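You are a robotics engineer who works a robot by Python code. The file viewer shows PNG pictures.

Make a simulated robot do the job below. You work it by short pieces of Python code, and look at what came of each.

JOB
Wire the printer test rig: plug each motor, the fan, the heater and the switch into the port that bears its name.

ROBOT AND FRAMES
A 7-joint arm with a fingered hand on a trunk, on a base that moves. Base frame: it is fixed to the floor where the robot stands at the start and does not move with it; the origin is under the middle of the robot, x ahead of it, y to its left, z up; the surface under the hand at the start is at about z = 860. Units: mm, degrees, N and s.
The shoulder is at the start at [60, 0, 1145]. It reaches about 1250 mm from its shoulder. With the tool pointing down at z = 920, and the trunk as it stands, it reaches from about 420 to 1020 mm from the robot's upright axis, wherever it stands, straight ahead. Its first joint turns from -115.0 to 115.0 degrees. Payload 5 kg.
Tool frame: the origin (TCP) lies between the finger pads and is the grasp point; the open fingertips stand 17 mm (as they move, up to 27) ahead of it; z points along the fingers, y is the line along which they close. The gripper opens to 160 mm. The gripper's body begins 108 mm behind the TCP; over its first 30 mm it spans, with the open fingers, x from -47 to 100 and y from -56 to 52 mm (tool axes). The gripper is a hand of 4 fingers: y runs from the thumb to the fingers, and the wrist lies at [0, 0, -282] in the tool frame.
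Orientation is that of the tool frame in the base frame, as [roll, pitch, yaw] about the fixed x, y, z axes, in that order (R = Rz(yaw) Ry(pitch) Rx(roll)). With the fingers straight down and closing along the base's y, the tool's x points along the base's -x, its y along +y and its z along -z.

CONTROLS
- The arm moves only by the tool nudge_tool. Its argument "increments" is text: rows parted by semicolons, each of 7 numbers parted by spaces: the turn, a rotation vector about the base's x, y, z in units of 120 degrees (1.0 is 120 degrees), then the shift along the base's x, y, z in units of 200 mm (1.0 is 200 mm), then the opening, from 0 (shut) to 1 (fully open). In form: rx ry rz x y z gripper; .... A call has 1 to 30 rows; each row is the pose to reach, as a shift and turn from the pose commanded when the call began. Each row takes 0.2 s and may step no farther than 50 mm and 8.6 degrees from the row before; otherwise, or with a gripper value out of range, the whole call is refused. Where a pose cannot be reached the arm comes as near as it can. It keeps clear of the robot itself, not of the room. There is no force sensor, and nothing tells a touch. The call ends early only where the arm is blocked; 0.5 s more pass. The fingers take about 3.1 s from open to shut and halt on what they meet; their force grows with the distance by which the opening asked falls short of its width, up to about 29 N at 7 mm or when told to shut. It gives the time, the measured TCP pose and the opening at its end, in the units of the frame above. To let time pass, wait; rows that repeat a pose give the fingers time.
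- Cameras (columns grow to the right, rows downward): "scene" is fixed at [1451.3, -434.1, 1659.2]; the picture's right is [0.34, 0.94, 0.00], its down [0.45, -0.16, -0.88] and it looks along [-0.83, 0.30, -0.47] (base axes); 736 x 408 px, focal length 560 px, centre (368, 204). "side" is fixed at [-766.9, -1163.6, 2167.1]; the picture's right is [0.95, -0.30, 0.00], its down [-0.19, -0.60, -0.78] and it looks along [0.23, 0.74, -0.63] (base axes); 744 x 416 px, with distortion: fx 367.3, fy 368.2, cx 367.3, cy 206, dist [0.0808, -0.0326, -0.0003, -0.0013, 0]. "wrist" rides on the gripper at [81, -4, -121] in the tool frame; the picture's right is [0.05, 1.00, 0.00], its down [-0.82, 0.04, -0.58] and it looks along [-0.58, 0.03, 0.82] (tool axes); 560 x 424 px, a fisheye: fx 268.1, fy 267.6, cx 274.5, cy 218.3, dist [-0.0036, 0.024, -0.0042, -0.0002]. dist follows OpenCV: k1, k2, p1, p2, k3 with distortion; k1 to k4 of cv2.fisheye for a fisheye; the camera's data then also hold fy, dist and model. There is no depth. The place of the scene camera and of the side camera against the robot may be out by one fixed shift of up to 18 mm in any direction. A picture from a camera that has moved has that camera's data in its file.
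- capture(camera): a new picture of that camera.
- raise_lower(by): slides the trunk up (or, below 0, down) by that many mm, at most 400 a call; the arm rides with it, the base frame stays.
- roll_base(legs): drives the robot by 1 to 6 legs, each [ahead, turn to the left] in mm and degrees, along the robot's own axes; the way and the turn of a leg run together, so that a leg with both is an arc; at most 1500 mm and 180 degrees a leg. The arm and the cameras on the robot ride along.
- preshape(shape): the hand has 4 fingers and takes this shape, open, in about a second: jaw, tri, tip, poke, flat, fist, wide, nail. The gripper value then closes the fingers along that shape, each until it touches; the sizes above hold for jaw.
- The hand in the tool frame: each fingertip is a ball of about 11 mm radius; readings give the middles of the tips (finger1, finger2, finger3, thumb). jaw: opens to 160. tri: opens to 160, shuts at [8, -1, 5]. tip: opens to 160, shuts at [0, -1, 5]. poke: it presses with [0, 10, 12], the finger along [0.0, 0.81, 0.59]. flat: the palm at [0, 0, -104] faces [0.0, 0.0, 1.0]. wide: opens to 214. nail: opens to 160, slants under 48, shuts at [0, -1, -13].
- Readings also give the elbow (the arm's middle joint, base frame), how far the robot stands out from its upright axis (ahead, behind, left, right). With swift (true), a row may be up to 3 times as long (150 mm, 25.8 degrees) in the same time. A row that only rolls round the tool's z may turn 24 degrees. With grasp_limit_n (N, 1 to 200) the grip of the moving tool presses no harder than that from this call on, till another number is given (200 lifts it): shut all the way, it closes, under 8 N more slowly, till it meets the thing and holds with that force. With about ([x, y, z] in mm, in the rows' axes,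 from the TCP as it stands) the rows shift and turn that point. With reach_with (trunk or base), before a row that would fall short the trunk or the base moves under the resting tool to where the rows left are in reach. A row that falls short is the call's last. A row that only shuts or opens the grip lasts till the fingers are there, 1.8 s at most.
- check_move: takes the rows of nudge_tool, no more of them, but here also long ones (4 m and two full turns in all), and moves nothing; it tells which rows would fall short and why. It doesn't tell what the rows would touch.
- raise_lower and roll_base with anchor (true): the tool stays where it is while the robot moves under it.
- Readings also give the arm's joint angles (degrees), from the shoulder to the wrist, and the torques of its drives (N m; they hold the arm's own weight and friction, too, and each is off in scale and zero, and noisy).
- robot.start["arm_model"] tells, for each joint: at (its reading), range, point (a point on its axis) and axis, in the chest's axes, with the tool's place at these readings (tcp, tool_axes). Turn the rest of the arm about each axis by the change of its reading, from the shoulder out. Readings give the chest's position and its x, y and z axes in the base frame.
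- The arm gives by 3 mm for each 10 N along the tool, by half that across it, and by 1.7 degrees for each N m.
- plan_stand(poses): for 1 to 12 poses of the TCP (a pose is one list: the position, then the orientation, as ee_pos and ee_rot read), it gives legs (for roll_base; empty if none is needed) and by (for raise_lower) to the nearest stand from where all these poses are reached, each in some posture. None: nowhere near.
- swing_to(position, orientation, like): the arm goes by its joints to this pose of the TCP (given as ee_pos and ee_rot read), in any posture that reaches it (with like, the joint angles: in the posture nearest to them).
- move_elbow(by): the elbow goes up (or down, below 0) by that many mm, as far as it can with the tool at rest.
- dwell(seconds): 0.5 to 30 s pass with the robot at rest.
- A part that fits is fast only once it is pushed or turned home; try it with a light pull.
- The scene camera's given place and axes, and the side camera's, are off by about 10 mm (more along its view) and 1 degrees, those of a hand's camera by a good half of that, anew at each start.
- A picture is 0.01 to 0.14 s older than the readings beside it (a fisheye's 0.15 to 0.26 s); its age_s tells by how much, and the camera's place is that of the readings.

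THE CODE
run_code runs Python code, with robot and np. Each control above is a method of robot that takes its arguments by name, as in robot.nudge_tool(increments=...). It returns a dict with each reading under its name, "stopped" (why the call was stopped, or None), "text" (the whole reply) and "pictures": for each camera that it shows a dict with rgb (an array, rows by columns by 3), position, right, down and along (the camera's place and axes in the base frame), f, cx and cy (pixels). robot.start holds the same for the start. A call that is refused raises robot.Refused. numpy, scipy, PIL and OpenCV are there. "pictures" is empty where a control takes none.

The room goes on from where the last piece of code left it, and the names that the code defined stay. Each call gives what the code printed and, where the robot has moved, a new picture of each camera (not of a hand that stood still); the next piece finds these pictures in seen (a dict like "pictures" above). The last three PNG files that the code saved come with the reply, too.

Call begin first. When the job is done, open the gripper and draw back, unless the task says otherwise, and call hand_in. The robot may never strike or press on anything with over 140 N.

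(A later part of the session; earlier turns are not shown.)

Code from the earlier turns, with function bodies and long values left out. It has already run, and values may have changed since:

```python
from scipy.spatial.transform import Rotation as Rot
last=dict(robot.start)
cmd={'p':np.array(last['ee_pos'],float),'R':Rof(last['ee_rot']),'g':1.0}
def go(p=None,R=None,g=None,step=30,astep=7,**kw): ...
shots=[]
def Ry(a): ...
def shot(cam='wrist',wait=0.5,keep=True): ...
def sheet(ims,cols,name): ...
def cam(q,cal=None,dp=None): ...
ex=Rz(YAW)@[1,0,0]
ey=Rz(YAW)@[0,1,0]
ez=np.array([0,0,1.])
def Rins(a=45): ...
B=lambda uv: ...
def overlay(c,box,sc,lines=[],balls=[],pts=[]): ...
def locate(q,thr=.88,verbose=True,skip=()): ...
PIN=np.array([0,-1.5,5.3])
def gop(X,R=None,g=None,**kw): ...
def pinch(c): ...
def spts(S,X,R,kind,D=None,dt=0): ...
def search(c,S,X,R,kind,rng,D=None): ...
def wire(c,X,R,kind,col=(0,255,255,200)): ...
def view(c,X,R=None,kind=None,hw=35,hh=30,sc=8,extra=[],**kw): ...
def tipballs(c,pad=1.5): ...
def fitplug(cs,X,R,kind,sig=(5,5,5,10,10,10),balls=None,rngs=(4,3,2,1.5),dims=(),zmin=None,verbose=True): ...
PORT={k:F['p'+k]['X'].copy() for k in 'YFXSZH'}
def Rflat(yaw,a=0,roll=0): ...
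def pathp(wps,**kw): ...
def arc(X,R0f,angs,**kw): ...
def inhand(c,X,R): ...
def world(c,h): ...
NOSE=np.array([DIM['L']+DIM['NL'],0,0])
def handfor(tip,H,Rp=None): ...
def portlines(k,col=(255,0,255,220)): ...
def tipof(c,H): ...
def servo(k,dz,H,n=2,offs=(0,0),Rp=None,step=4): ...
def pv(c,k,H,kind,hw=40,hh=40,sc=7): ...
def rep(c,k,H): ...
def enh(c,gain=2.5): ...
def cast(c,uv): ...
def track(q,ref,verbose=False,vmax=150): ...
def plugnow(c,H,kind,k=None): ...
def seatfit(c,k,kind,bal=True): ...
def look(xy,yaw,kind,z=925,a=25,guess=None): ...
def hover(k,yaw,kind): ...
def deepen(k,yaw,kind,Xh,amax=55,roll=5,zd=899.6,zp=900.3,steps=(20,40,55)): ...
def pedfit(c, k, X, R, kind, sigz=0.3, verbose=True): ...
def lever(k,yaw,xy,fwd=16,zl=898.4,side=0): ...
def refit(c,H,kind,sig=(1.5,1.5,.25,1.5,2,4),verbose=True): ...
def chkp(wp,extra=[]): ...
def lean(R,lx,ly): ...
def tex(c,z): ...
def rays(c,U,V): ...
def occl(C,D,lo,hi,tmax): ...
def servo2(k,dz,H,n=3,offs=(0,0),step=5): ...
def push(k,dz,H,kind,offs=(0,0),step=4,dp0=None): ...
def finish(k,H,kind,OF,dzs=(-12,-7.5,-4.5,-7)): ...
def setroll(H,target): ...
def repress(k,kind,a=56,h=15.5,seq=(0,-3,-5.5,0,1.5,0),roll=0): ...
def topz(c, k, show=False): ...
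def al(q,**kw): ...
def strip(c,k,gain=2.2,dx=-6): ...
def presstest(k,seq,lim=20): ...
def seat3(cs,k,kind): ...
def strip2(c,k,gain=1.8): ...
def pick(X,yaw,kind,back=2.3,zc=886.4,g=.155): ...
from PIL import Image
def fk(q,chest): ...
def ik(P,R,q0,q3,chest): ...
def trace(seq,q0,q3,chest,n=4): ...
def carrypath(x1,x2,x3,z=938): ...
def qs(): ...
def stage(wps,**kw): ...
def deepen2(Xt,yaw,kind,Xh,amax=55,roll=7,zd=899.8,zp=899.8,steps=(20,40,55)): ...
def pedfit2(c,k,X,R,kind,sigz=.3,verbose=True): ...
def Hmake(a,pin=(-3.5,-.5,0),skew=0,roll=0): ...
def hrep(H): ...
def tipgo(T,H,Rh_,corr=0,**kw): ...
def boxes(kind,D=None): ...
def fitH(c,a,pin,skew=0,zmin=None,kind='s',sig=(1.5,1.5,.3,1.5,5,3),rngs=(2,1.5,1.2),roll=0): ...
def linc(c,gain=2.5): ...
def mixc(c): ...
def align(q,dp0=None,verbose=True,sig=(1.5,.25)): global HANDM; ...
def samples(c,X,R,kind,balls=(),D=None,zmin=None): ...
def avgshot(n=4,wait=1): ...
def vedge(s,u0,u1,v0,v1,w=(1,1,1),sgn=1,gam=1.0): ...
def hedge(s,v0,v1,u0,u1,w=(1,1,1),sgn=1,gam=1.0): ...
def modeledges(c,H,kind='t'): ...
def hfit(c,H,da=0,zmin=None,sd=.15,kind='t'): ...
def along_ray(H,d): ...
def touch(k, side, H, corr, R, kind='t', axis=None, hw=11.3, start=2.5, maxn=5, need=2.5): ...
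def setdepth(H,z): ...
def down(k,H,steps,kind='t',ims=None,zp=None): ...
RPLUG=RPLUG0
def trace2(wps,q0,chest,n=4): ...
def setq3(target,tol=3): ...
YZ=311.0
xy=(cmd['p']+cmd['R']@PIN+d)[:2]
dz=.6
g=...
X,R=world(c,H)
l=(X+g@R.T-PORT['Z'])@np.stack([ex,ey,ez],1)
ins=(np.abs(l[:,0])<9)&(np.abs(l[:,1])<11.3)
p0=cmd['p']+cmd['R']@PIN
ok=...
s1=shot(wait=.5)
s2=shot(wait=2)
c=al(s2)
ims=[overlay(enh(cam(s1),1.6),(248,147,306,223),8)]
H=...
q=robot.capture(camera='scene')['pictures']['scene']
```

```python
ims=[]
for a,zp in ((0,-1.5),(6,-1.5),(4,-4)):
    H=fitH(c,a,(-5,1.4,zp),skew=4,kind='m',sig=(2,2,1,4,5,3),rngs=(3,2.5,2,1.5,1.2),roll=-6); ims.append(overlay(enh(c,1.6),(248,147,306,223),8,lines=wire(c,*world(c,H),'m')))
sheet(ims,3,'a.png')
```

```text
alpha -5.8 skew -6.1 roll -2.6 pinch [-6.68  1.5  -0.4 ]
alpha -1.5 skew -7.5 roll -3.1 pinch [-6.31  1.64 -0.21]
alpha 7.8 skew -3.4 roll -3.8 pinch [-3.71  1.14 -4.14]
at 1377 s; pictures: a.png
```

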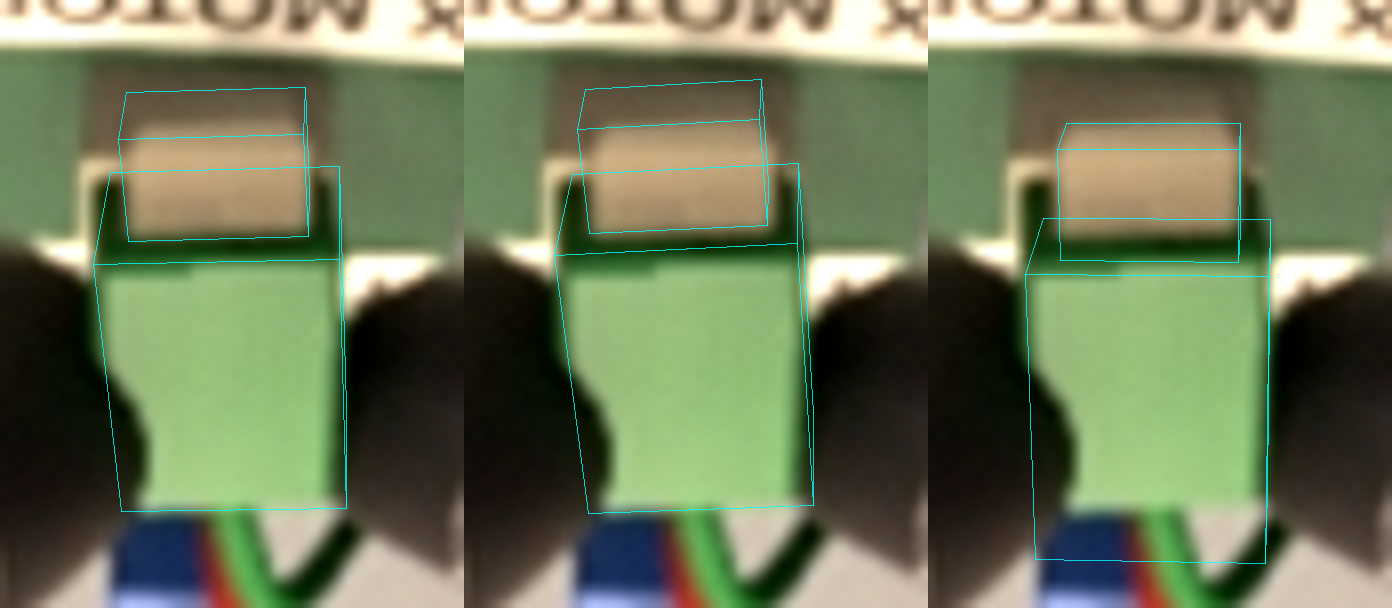

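```python
import inspect
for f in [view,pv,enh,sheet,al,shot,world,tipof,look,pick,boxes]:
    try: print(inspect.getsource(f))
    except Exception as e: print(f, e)
c=al(shot()); print(c['dp'])
H=fitH(c,-6,(-6.7,1.5,-.4),6,kind='m',roll=-2.6)
X,Rp=world(c,H); print(X,Rp, tipof(c,H))
from PIL import Image
Image.fromarray(enh(c,2.0)['rgb'] if isinstance(enh(c,2.0),dict) else enh(c,2.0)).resize((1120,848)).save('a.png')
im=view(enh(c,2.2),X,Rp,'m',hw=35,hh=35,sc=10); print(type(im))
(Image.fromarray(im) if isinstance(im,np.ndarray) else im).save('b.png')
```

```text
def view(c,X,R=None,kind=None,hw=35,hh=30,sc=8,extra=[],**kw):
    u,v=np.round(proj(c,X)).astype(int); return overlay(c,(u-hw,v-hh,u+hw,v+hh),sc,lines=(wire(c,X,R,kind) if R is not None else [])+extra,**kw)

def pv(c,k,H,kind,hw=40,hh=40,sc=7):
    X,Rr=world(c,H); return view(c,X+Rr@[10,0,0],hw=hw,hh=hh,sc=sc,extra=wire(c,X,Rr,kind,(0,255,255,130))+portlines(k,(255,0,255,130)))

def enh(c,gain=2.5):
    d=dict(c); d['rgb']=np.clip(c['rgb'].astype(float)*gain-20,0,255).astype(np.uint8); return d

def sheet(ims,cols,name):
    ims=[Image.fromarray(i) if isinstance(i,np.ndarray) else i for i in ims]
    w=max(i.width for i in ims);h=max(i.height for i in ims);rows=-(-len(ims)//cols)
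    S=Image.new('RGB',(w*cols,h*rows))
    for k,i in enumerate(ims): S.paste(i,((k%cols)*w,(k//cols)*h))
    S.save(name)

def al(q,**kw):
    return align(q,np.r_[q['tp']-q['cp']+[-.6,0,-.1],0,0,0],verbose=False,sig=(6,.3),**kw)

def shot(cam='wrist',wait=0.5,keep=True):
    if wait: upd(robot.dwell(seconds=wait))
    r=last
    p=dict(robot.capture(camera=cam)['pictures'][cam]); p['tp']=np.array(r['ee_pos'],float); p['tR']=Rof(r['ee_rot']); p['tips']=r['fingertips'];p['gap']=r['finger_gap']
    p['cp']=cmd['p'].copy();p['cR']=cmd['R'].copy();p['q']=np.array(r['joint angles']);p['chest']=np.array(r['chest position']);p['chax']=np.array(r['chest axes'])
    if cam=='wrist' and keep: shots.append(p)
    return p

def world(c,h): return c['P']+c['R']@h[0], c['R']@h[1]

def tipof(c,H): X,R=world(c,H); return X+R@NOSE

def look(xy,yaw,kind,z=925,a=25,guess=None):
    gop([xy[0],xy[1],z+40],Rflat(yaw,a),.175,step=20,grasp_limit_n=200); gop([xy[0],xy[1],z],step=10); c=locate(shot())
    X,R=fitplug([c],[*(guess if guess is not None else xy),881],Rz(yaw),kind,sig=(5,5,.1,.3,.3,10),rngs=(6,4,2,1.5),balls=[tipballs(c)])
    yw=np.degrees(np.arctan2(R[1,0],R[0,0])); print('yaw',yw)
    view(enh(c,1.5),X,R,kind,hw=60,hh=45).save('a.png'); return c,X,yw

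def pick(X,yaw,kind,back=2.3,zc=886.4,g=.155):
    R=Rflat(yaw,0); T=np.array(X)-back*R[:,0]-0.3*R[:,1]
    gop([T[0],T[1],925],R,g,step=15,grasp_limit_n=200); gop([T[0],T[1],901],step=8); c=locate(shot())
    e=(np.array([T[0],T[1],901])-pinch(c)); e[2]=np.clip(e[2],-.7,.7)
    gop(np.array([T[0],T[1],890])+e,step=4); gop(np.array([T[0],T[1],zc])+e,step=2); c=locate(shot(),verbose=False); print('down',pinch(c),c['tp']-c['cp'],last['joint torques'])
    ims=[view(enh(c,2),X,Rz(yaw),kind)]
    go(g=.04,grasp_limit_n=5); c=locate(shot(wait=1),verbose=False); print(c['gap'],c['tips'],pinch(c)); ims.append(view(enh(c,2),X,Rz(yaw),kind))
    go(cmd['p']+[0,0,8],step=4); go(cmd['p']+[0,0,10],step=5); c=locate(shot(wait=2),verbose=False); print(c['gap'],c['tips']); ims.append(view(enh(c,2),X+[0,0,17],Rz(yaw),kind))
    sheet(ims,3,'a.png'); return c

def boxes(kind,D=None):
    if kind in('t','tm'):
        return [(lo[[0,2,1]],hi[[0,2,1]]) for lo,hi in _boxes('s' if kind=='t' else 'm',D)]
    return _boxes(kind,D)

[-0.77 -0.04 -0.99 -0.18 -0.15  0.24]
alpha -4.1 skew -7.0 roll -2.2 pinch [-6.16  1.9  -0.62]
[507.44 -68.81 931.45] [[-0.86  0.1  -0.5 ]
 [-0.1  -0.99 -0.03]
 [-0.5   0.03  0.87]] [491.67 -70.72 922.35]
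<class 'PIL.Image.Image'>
at 1377 s; pictures: scene, wrist, side, a.png, b.png
```

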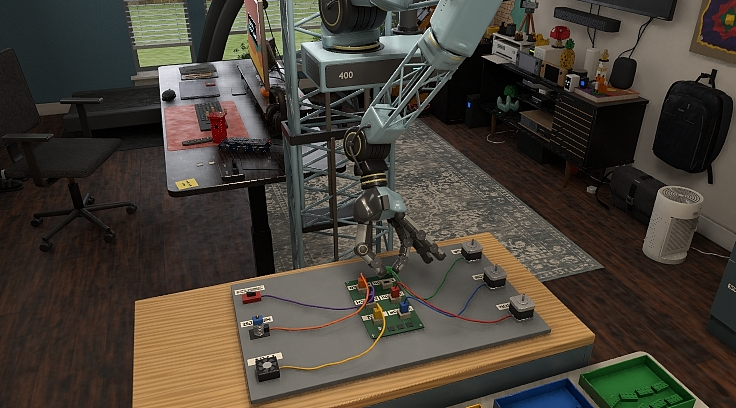

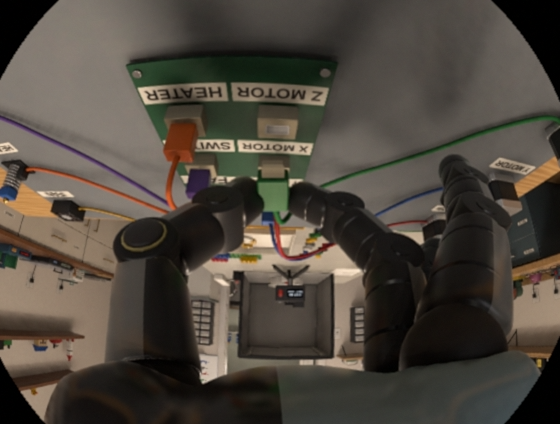

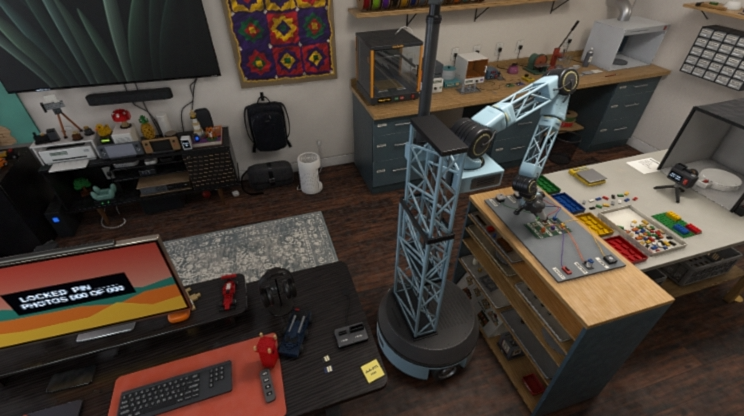

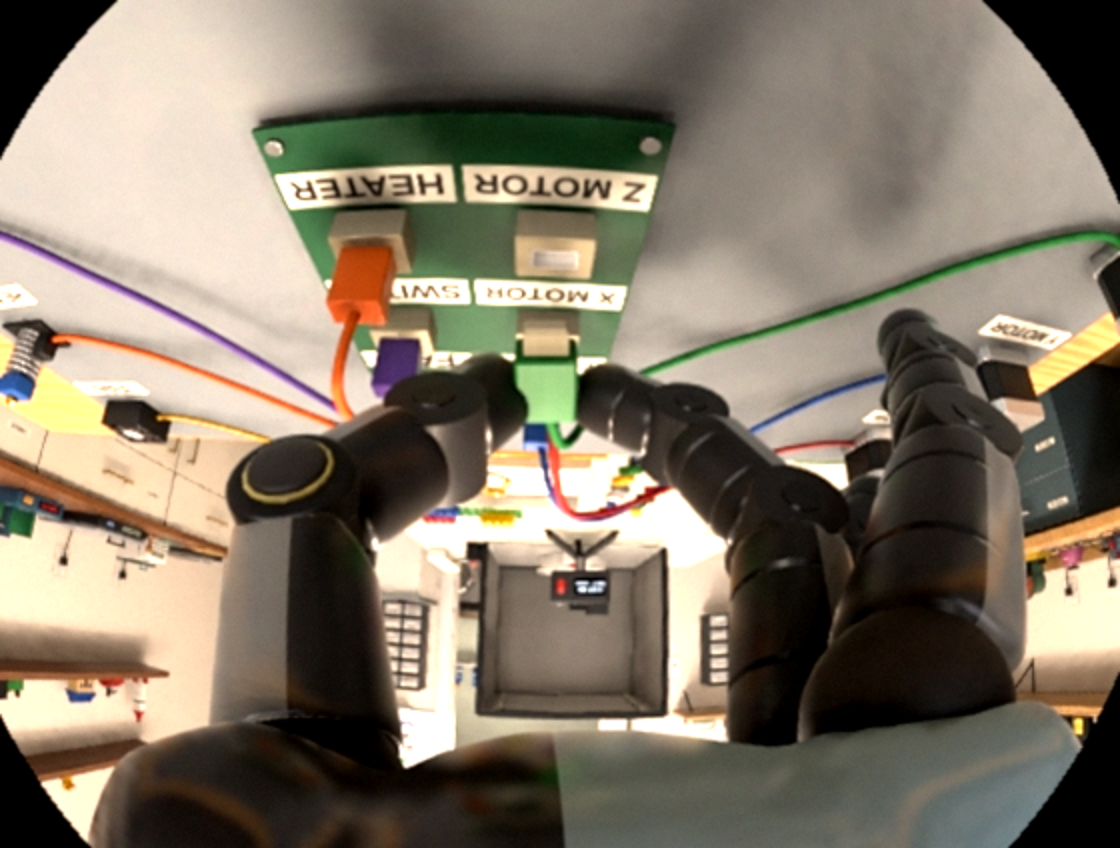

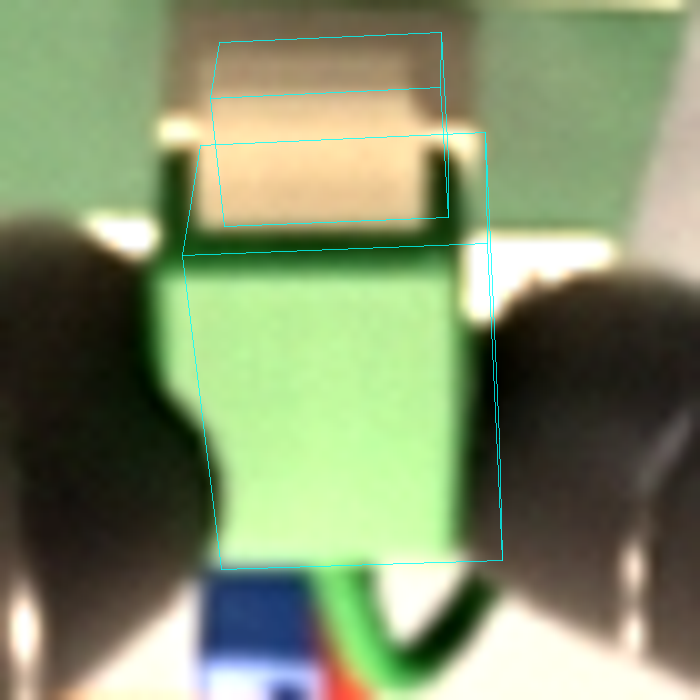

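```python
ims=[]
for a,pin,sk in [(-5,(-6,0,-.4),0),(5,(-5,0,-.4),0),(-15,(-6,0,-.4),0),(0,(-5,0,1),2)]:
    H=fitH(c,a,pin,sk,kind='m'); X,Rp=world(c,H); ims.append(view(enh(c,1.5),X,Rp,'m',hw=28,hh=35,sc=8))
sheet(ims,4,'a.png'); print(c['tips'],c['gap'])
```

```text
alpha -3.4 skew -1.3 roll 1.0 pinch [-5.94  0.47 -0.57]
alpha 2.4 skew -2.3 roll 1.0 pinch [-5.4   0.66 -0.15]
alpha -18.5 skew 2.1 roll 0.9 pinch [-5.72 -0.31 -0.05]
alpha 2.7 skew -3.2 roll -0.1 pinch [-4.98 -0.87  0.64]
[[29.8, 103.9, -1.5], [0.4, 15.3, 5.6], [-30.6, 114.3, -5.2], [-0.5, -18.0, 3.7]] 13.1
at 1377 s; pictures: a.png
```

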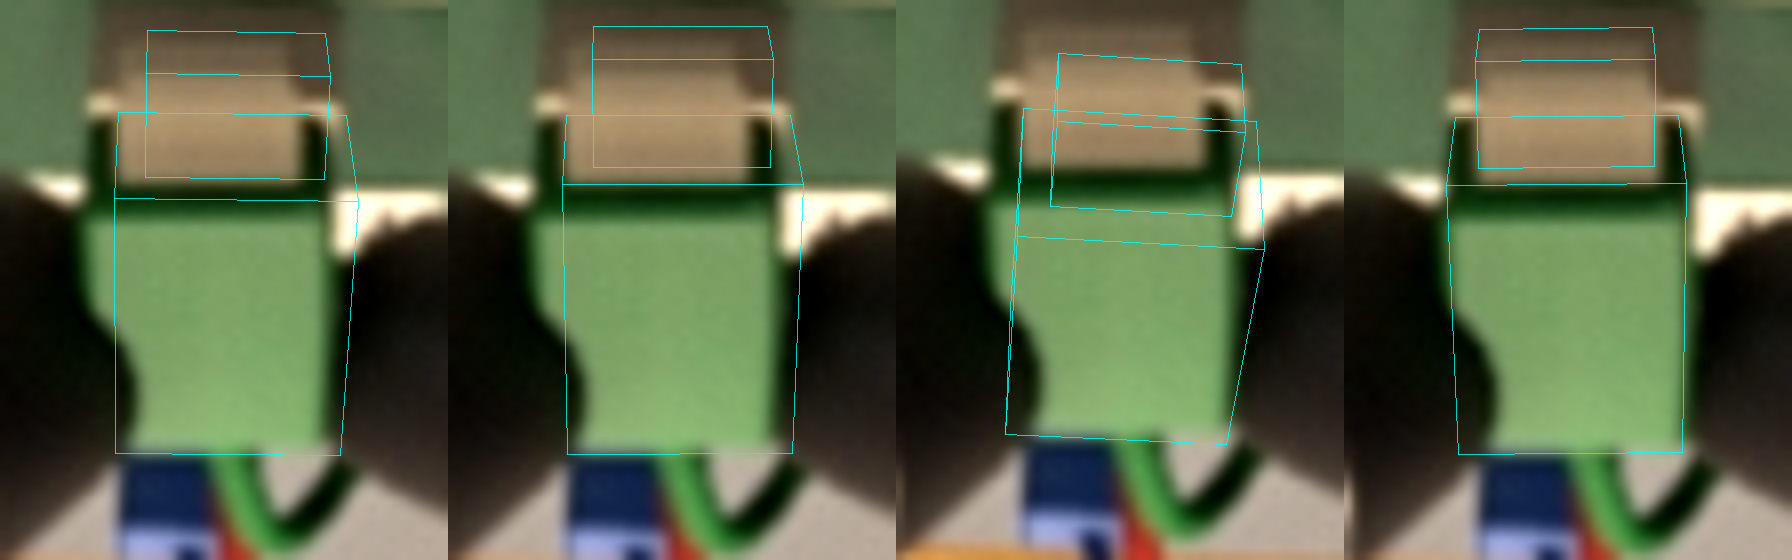

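```python
ims=[]
for a,pin,sk in [(-5,(-5.5,-1.2,0),2),(-10,(-6,-1.2,0),2),(-5,(-6,-1.2,1),0),(-15,(-6,-1.2,0),2)]:
    H=fitH(c,a,pin,sk,kind='m'); X,Rp=world(c,H); ims.append(view(enh(c,1.5),X,Rp,'m',hw=28,hh=35,sc=8))
sheet(ims,4,'a.png')
```

```text
alpha -9.3 skew -2.5 roll 0.7 pinch [-5.53 -0.9   0.31]
alpha -9.6 skew -2.4 roll 0.8 pinch [-5.93 -0.93 -0.11]
alpha 2.1 skew -3.0 roll -0.0 pinch [-5.29 -0.91  0.19]
alpha -10.0 skew -2.4 roll 0.8 pinch [-6.36 -0.96 -0.57]
at 1377 s; pictures: a.png
```

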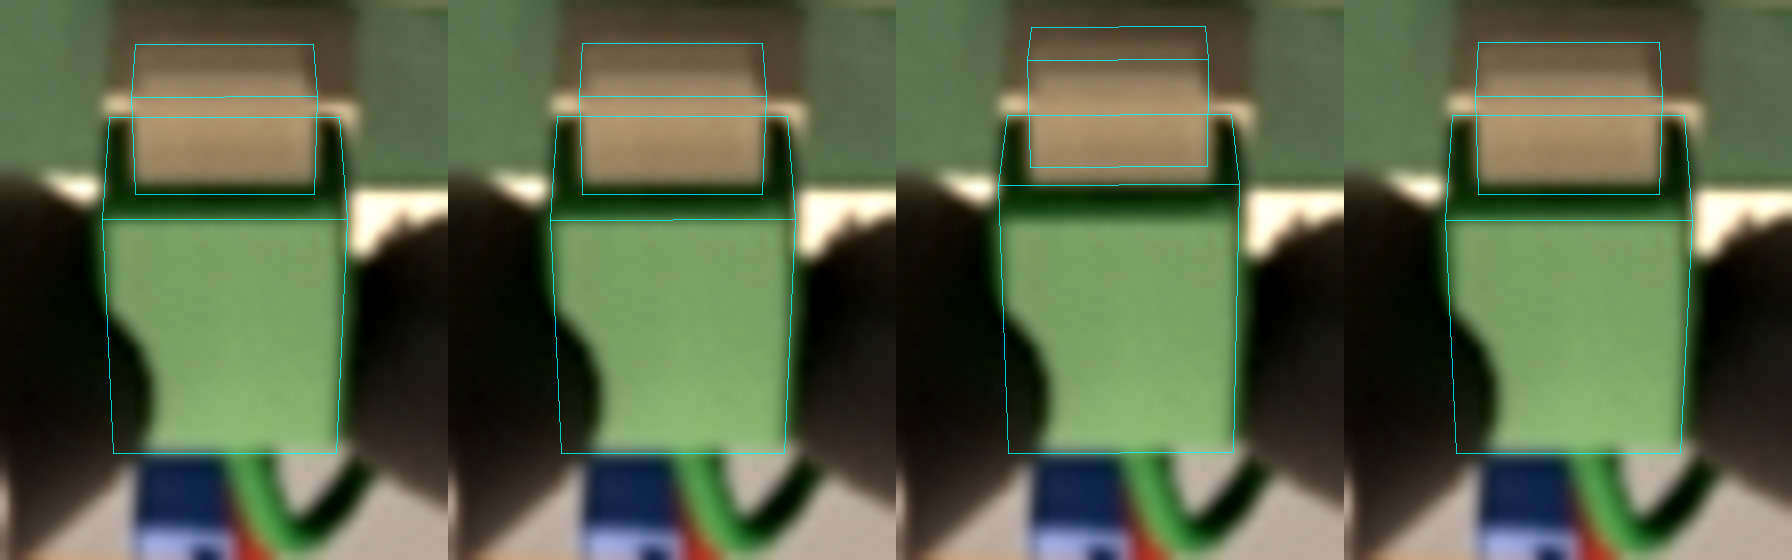

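```python
H=fitH(c,-8,(-5.8,-1.0,0),2,kind='m')
print(RPLUG, PORT['Z'], qs())
for a in (40,44,48):
    chkp([([521,-70,915],Rins(a)),([519,-70,907],Rins(a)),([501,-70,915],Rins(a)),([499,-70,903],Rins(a))])
im=view(enh(c,1.8),PORT['Z'],hw=30,hh=26,sc=14,extra=portlines('Z',(255,0,255,130))); im.save('a.png')
```

```text
alpha -9.5 skew -2.5 roll 0.7 pinch [-5.77 -0.92  0.06]
[[-0.   -0.03 -1.  ]
 [-0.   -1.    0.03]
 [-1.    0.   -0.  ]] [501.15 -70.07 892.87] [-14.9  69.6 -22.6 142.1 -14.5 -65.5 -65.5]
every row is in reach
every row is in reach
every row is in reach
at 1377 s; pictures: scene, wrist, side, a.png
```

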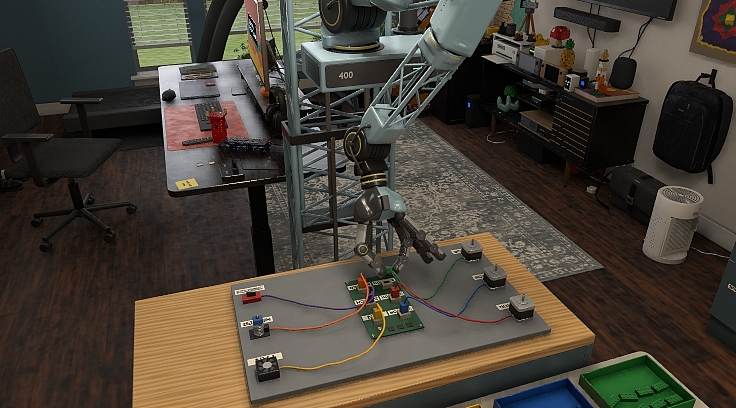

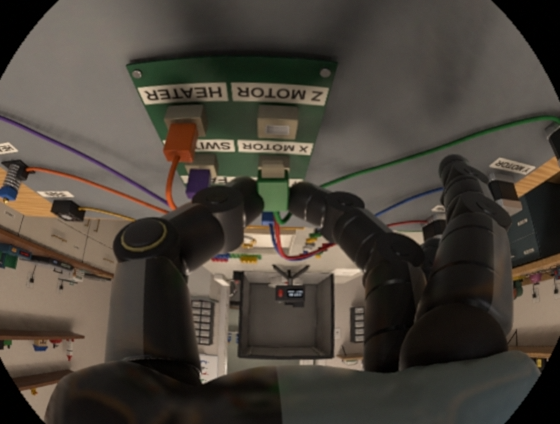

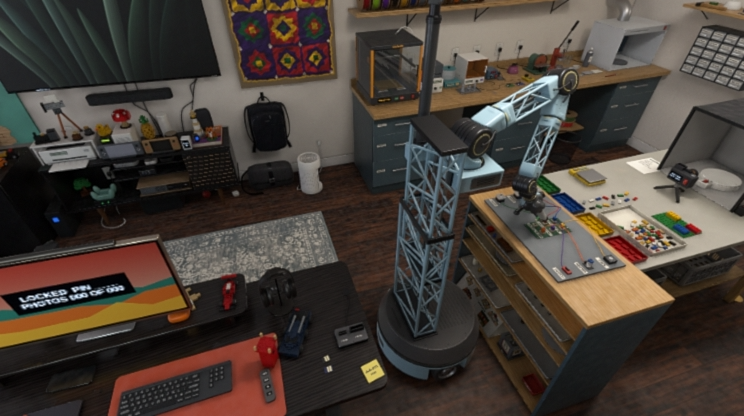

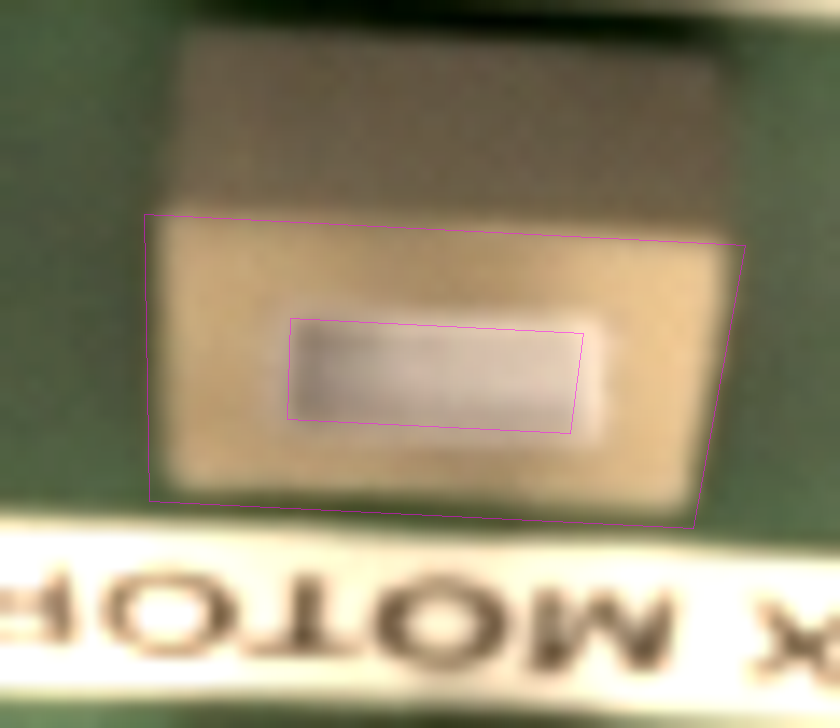

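```python
def Rside(H,a,frac=1):
    R=Rins(a); v=R@H[1][:,1]; w=RPLUG[:,1]; ax=np.cross(v,w); s=np.linalg.norm(ax)
    return Rot.from_rotvec(ax/s*np.arcsin(s)*frac).as_matrix()@R if s>1e-6 else R
def state(c,H,k='Z'):
    X,Rp=world(c,H); e=X+Rp@NOSE-PORT[k]; n=Rp[:,0]; th=np.degrees(np.arctan2(-n@ex,-n[2])); s=Rp[:,1]; pw=c['P']+c['R']@PIN-PORT[k]
    print('  theta %.1f  tip'%th,np.round([e@ex,e@ey,e[2]],2),'side normal err x,z deg',np.round(np.degrees([s@ex,s[2]]),1),'pinch rel',np.round([pw@ex,pw@ey,pw[2]],1),'dp',np.round(c['dp'][:3],2),'gap',c['gap'])
    return th,np.array([e@ex,e@ey,e[2]])
def TZ(x,z,y=0): return PORT['Z']+ex*x+ey*y+[0,0,z]
Rh=Rside(H,43); corr=-c['dp'][:3]
tipgo(TZ(-2.6,8),H,Rh,corr,step=12,astep=5)
c=al(shot()); H=hfit(c,H,0,894,sd=.05,kind='m'); state(c,H); print(qs())
sheet([pv(enh(c,1.8),'Z',H,'m',hw=30,hh=42,sc=9),view(enh(c,1.8),world(c,H)[0]+world(c,H)[1]@[10,0,0],hw=30,hh=42,sc=9)],2,'a.png')
```

```text
alpha -10.7 skew -2.5 roll 0.9 pinch [-6.03 -0.18  0.18]
  theta 53.8  tip [-2.03  0.21  7.99] side normal err x,z deg [-0.1  0.3] pinch rel [17.5  0.5 22.5] dp [ 0.28 -0.52 -1.2 ] gap 11.9
[-12.4  80.  -18.3 140.5  -5.  -86.2 -67. ]
at 1379 s; pictures: scene, wrist, side, a.png
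```

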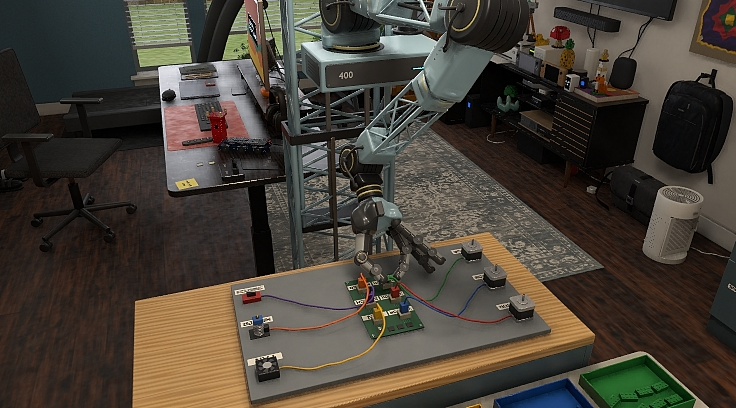

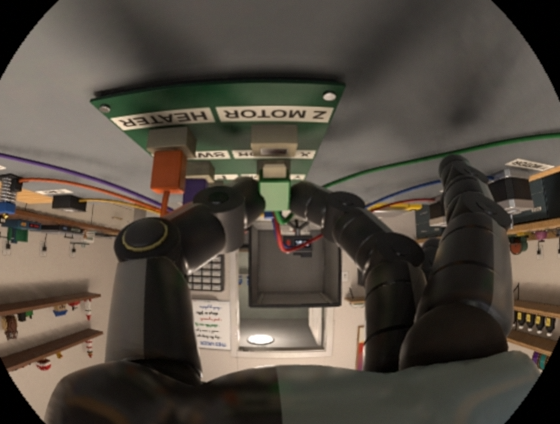

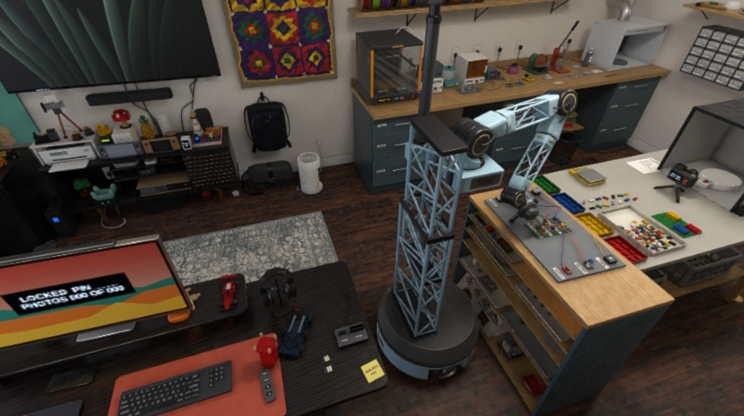

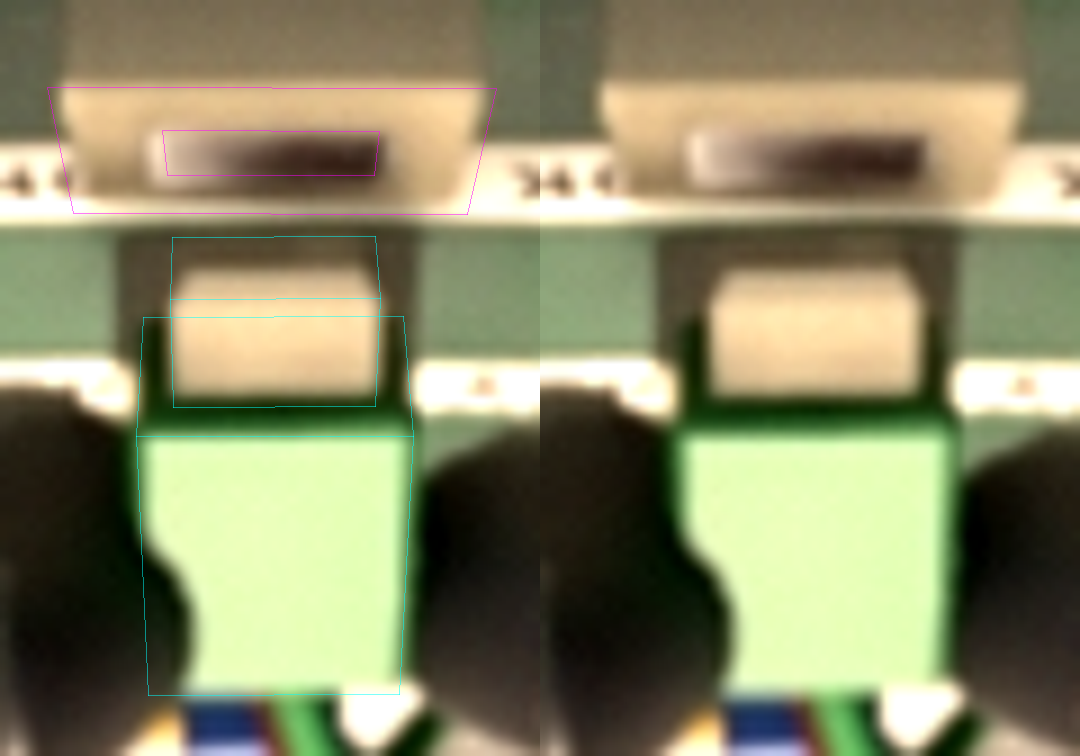

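```python
corr=-c['dp'][:3]; ims=[]
def snap(da=0):
    global c,H
    c=align(shot(),shots[-2]['dp'],verbose=False,sig=(3,.3)); H=hfit(c,H,da,893.5,sd=.05,kind='m'); r=state(c,H); ims.append(pv(enh(c,1.8),'Z',H,'m',hw=24,hh=38,sc=8)); return r
tipgo(TZ(-2.5,2.5),H,Rh,corr,step=3); snap()
corr=-c['dp'][:3]
tipgo(TZ(-2.8,0.2),H,Rh,corr,step=1.5); snap()
sheet(ims,4,'a.png')
```

```text
alpha -10.6 skew -2.3 roll 1.3 pinch [-6.03 -0.19  0.18]
  theta 53.8  tip [-2.72  0.36  2.17] side normal err x,z deg [-0.3  0.4] pinch rel [16.8  0.6 16.7] dp [ 0.11 -0.14 -1.57] gap 11.9
alpha -10.6 skew -2.3 roll 1.6 pinch [-5.91 -0.32  0.18]
  theta 53.9  tip [-2.43  0.3   0.75] side normal err x,z deg [-0.6  0.7] pinch rel [17.   0.6 15.2] dp [ 0.48  0.35 -1.17] gap 11.9
at 1382 s; pictures: scene, wrist, side, a.png
```

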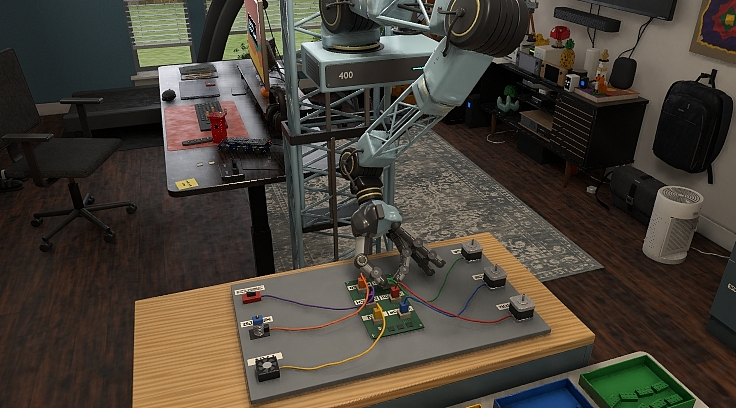

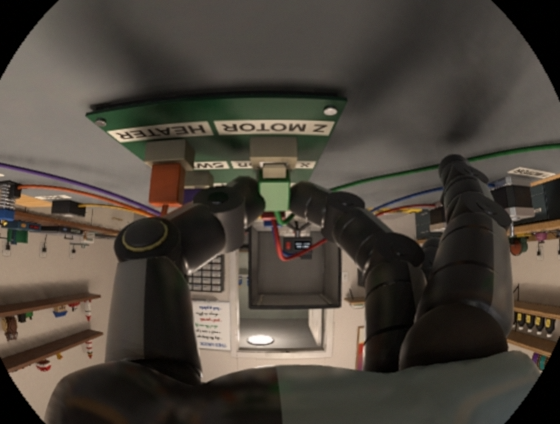

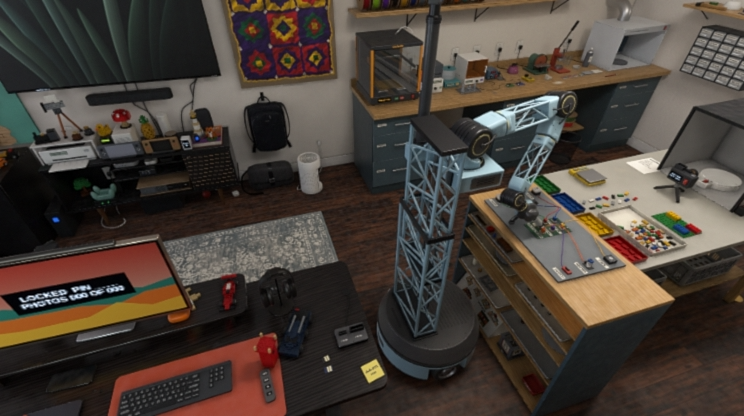

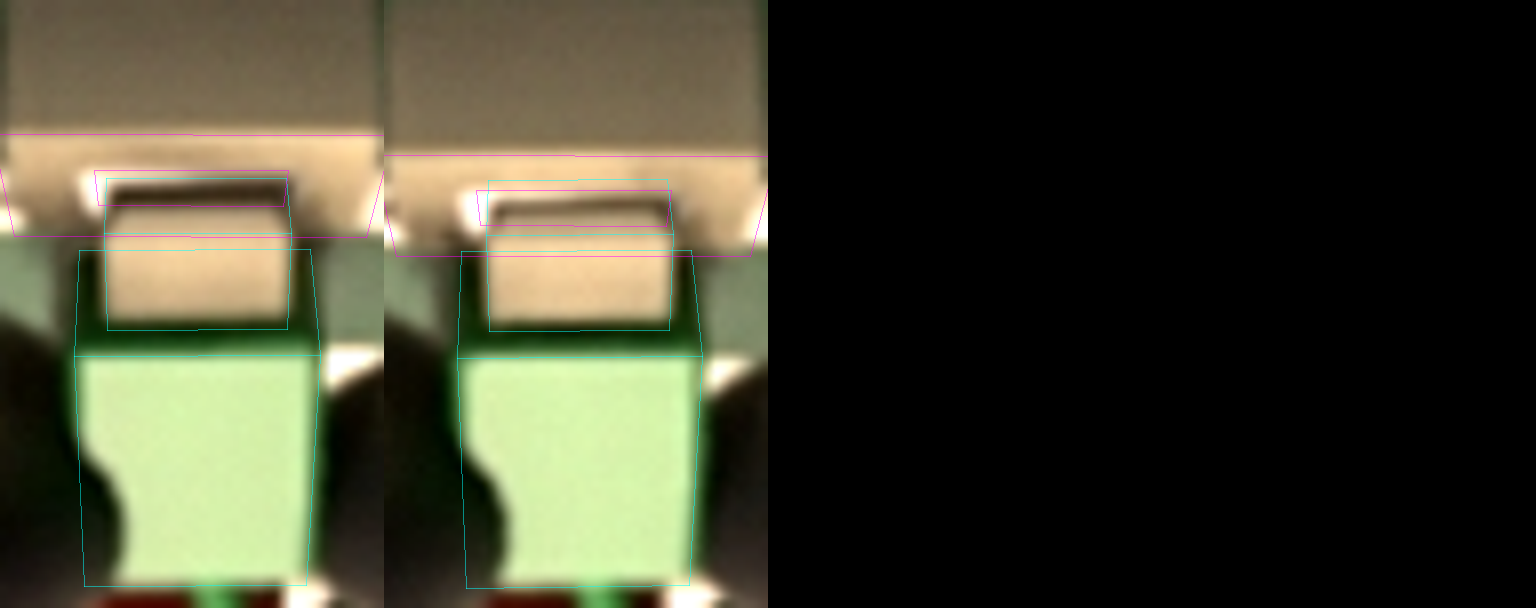

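```python
for t in c['tips']: print(np.round(c['P']+c['R']@np.array(t),1))
print([ (s['dp'][:3].round(2), (s['tp']-s['cp']).round(2)) for s in shots[-4:] if 'dp' in s], c['dp'], last['joint torques'])
print(np.degrees(Rot.from_matrix(Rh@Rins(43).T).as_rotvec()))
```

```text
[498.3  37.2 894.6]
[519.9 -53.4 908.6]
[537.4  44.  941.5]
[516.5 -86.4 908.9]
[(array([-0.77, -0.04, -0.99]), array([-0.58,  0.03, -0.99])), (array([ 0.28, -0.52, -1.2 ]), array([ 0.82, -0.54, -1.44])), (array([ 0.11, -0.14, -1.57]), array([ 1.05, -0.86, -1.81])), (array([ 0.48,  0.35, -1.17]), array([ 0.89,  0.38, -0.8 ]))] [ 0.48  0.35 -1.17 -0.12  0.27  0.03] [-0.7, -33.03, -5.17, 8.82, 0.06, -1.49, 0.51]
[ 2.09 -0.05 -1.52]
at 1382 s; pictures: none, as the robot has not moved
```

```python
ims=[]
def swing(th,tx,tz,dy=0,step=1.5):
    pin=(PIN-H[0])@H[1]; L=18.3-pin[0]; t=np.radians(th)
    px=tx+L*np.sin(t)-pin[2]*np.cos(t); pz=tz+L*np.cos(t)+pin[2]*np.sin(t)
    swing.y+=dy
    gop(TZ(px,pz,swing.y)+corr,Rh,step=step)
    return snap(-( (state_th(c,H))-th)*.6)
def state_th(c,H):
    n=world(c,H)[1][:,0]; return np.degrees(np.arctan2(-n@ex,-n[2]))
print('Ry sign test',state_th(c,H), state_th(c,(H[0],H[1]@Ry(5))))
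swing.y=0.1; corr=-c['dp'][:3]*[1,.5,1]
```

```text
Ry sign test 53.85417630208005 48.8548346914454
at 1382 s; pictures: none, as the robot has not moved
```

```python
def swing(th,tx,tz,dy=0,step=1.5):
    pin=(PIN-H[0])@H[1]; L=18.3-pin[0]; t=np.radians(th)
    px=tx+L*np.sin(t)-pin[2]*np.cos(t); pz=tz+L*np.cos(t)+pin[2]*np.sin(t)
    swing.y+=dy
    gop(TZ(px,pz,swing.y)+corr,Rh,step=step)
    return snap((state_th(c,H)-th)*.6)
swing.y=0.1
swing(54,-4.3,0.0)
swing(48,-4.2,-0.6)
sheet(ims,4,'a.png')
```

```text
alpha -9.7 skew -1.8 roll 1.6 pinch [-5.69 -0.22  0.08]
  theta 53.0  tip [-3.16  0.44  0.7 ] side normal err x,z deg [-1.1  0.6] pinch rel [15.9  0.4 15.2] dp [ 1.28  0.51 -0.32] gap 12.0
alpha 2.9 skew -2.0 roll 1.2 pinch [-4.77  0.22 -0.73]
  theta 40.3  tip [-1.89  0.51 -1.62] side normal err x,z deg [-0.9  0.3] pinch rel [13.6  0.2 15.5] dp [ 0.49  0.21 -1.18] gap 11.0
at 1384 s; pictures: scene, wrist, side, a.png
```

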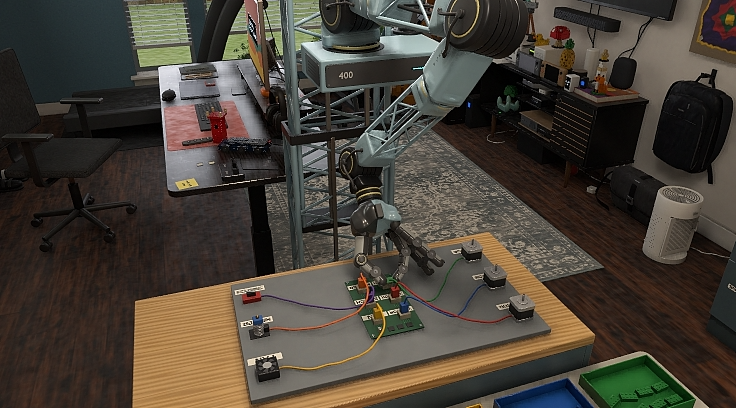

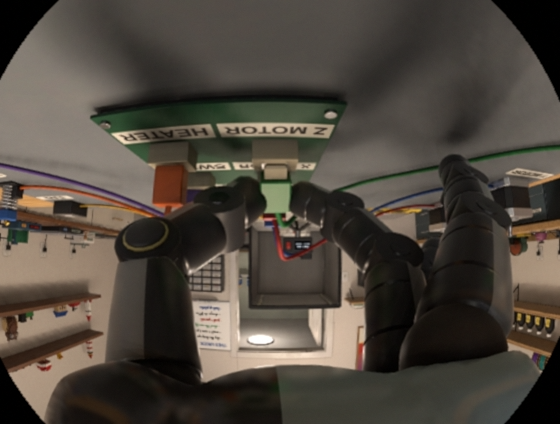

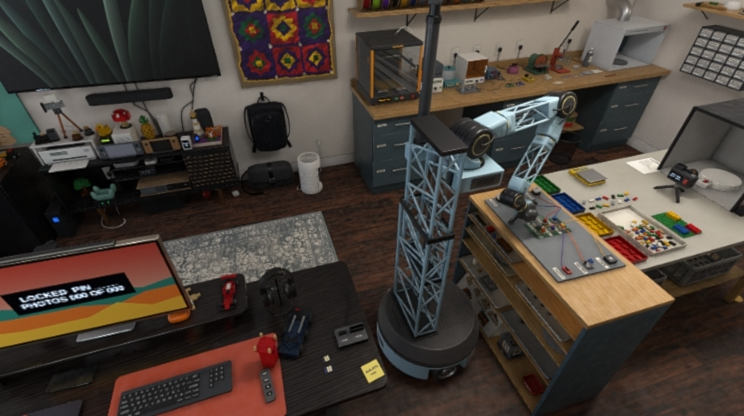

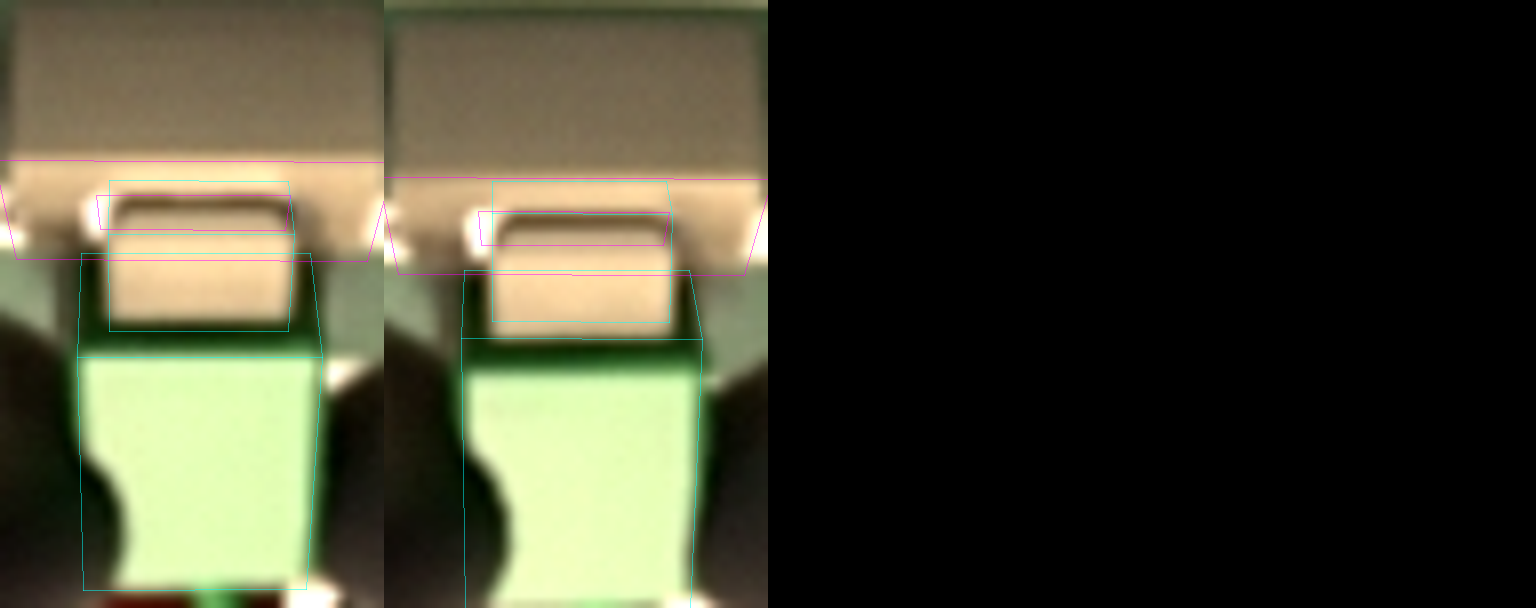

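```python
ims=[]
for a,pin in [(-10,(-4.7,0.1,0.1)),(-6,(-4.7,0.1,0.1)),(-14,(-4.7,.1,.1))]:
    H1=fitH(c,a,pin,2,kind='m',zmin=893.5,roll=1.2,sig=(1.5,1.5,.05,1.5,3,3)); state(c,H1); ims.append(pv(enh(c,1.5),'Z',H1,'m',hw=26,hh=44,sc=9))
X,Rp=world(c,H1); ims.append(view(enh(c,1.5),X+Rp@[10,0,0],hw=26,hh=44,sc=9))
sheet(ims,4,'a.png'); print([s['tips'][1::2] for s in shots[-4:]])
```

```text
alpha -8.4 skew -2.1 roll 1.3 pinch [-4.62  0.34 -0.03]
  theta 51.6  tip [-4.4   0.51  1.29] side normal err x,z deg [-0.4  0.4] pinch rel [13.6  0.2 15.5] dp [ 0.49  0.21 -1.18] gap 11.0
alpha -8.0 skew -2.2 roll 1.4 pinch [-4.34  0.35  0.25]
  theta 51.2  tip [-3.91  0.51  1.12] side normal err x,z deg [-0.4  0.5] pinch rel [13.6  0.2 15.5] dp [ 0.49  0.21 -1.18] gap 11.0
alpha -13.9 skew -2.2 roll 1.2 pinch [-4.47  0.35  0.09]
  theta 57.1  tip [-5.48  0.46  3.06] side normal err x,z deg [-0.   0.2] pinch rel [13.6  0.2 15.5] dp [ 0.49  0.21 -1.18] gap 11.0
[[[-0.6, 15.1, 5.9], [-0.5, -18.0, 3.7]], [[-0.6, 15.1, 5.9], [-0.5, -18.0, 3.7]], [[-0.6, 15.1, 5.9], [-0.5, -18.0, 3.7]], [[-0.6, 15.1, 5.9], [0.7, -16.8, 4.3]]]
at 1384 s; pictures: a.png
```

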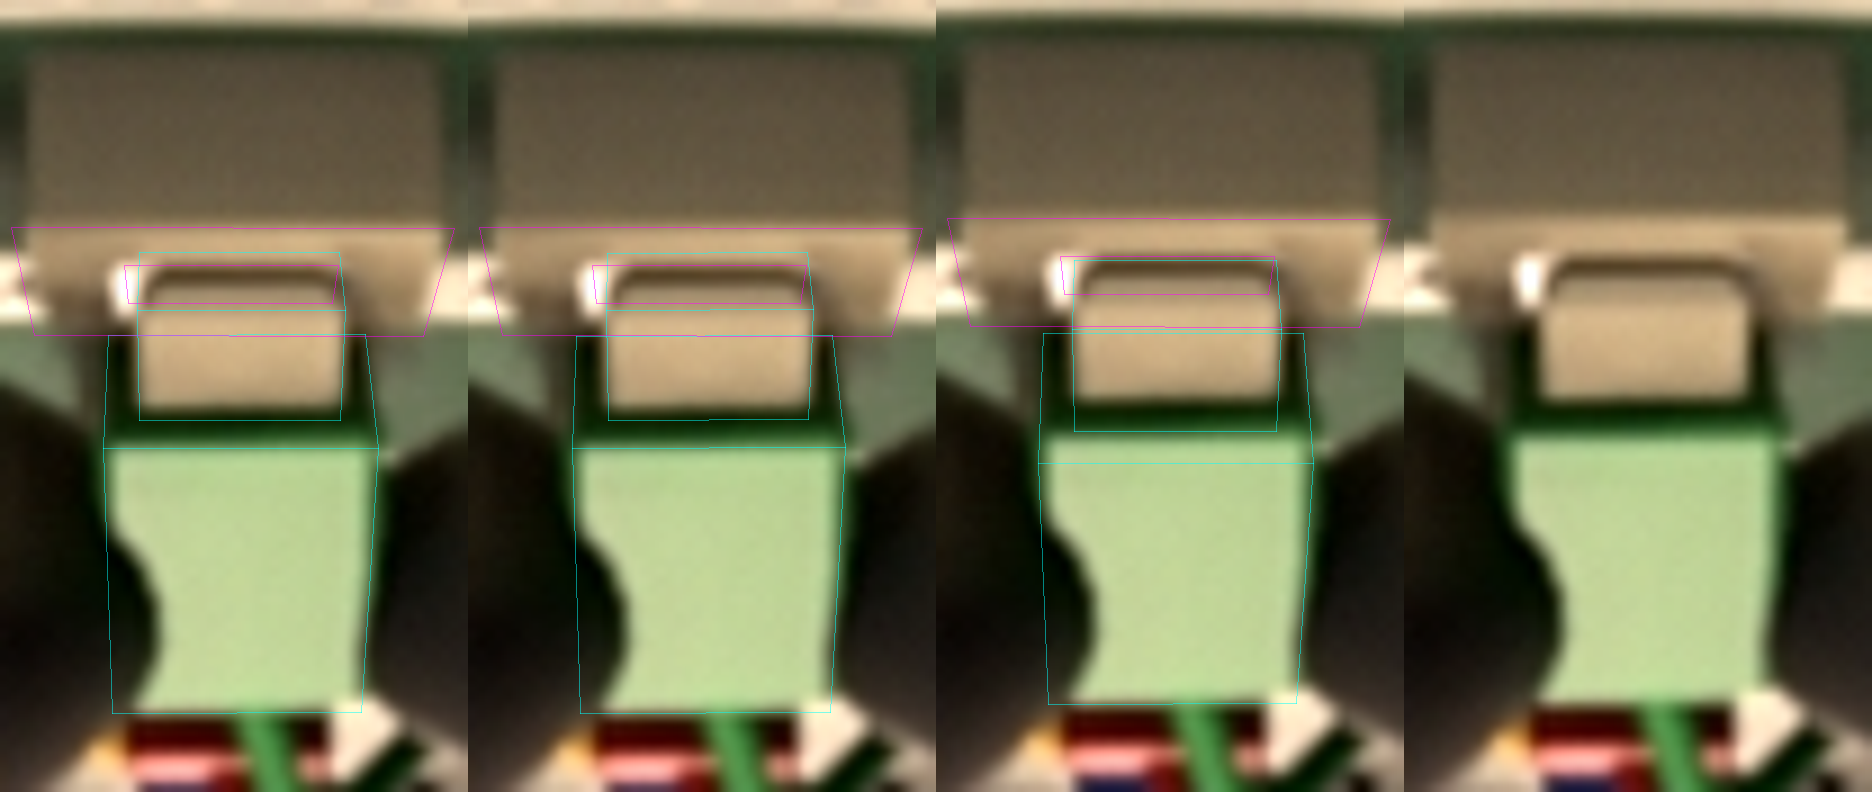

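```python
H=fitH(c,-7,(-4.5,0.3,0.1),2,kind='m',zmin=893.5,roll=1.2,sig=(1.5,1.5,.05,1.5,1,3)); ims=[]
def snap2(tipg):
    global c,H
    c=align(shot(),shots[-2]['dp'],verbose=False,sig=(3,.3)); pw=c['P']+c['R']@PIN-PORT['Z']; th=np.degrees(np.arctan2(pw@ex-tipg[0],pw[2]-tipg[1]))
    H=hfit(c,H,state_th(c,H)-th,893.5,sd=.05,kind='m'); r=state(c,H); print('   guess theta',round(th,1),last['joint torques'][1:4]); ims.append(pv(enh(c,1.5),'Z',H,'m',hw=24,hh=42,sc=8)); return r
def pgo(px,pz,py,step=1.5): gop(TZ(px,pz,py)+corr,Rh,step=step)
pgo(11.6,17.0,-.5); snap2((-3,-.2))
pgo(9.9,18.1,-.5); snap2((-2,-1))
sheet(ims,4,'a.png')
```

```text
alpha -7.8 skew -2.2 roll 1.4 pinch [-4.37  0.35  0.16]
alpha 8.6 skew -2.6 roll 0.7 pinch [-4.28  0.53 -0.27]
  theta 34.7  tip [-1.18  0.18 -1.12] side normal err x,z deg [-0.5  0.5] pinch rel [11.9 -0.3 17.3] dp [ 0.79  0.38 -0.86] gap 11.0
   guess theta 40.4 [-31.93, -4.24, 8.34]
alpha 11.9 skew -2.8 roll 0.7 pinch [-4.12  0.35 -0.34]
  theta 31.2  tip [-1.73  0.38 -0.64] side normal err x,z deg [-0.4  0.7] pinch rel [10.2  0.2 18.4] dp [ 0.76  0.82 -0.89] gap 11.0
   guess theta 32.1 [-31.91, -3.98, 9.08]
at 1386 s; pictures: scene, wrist, side, a.png
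```

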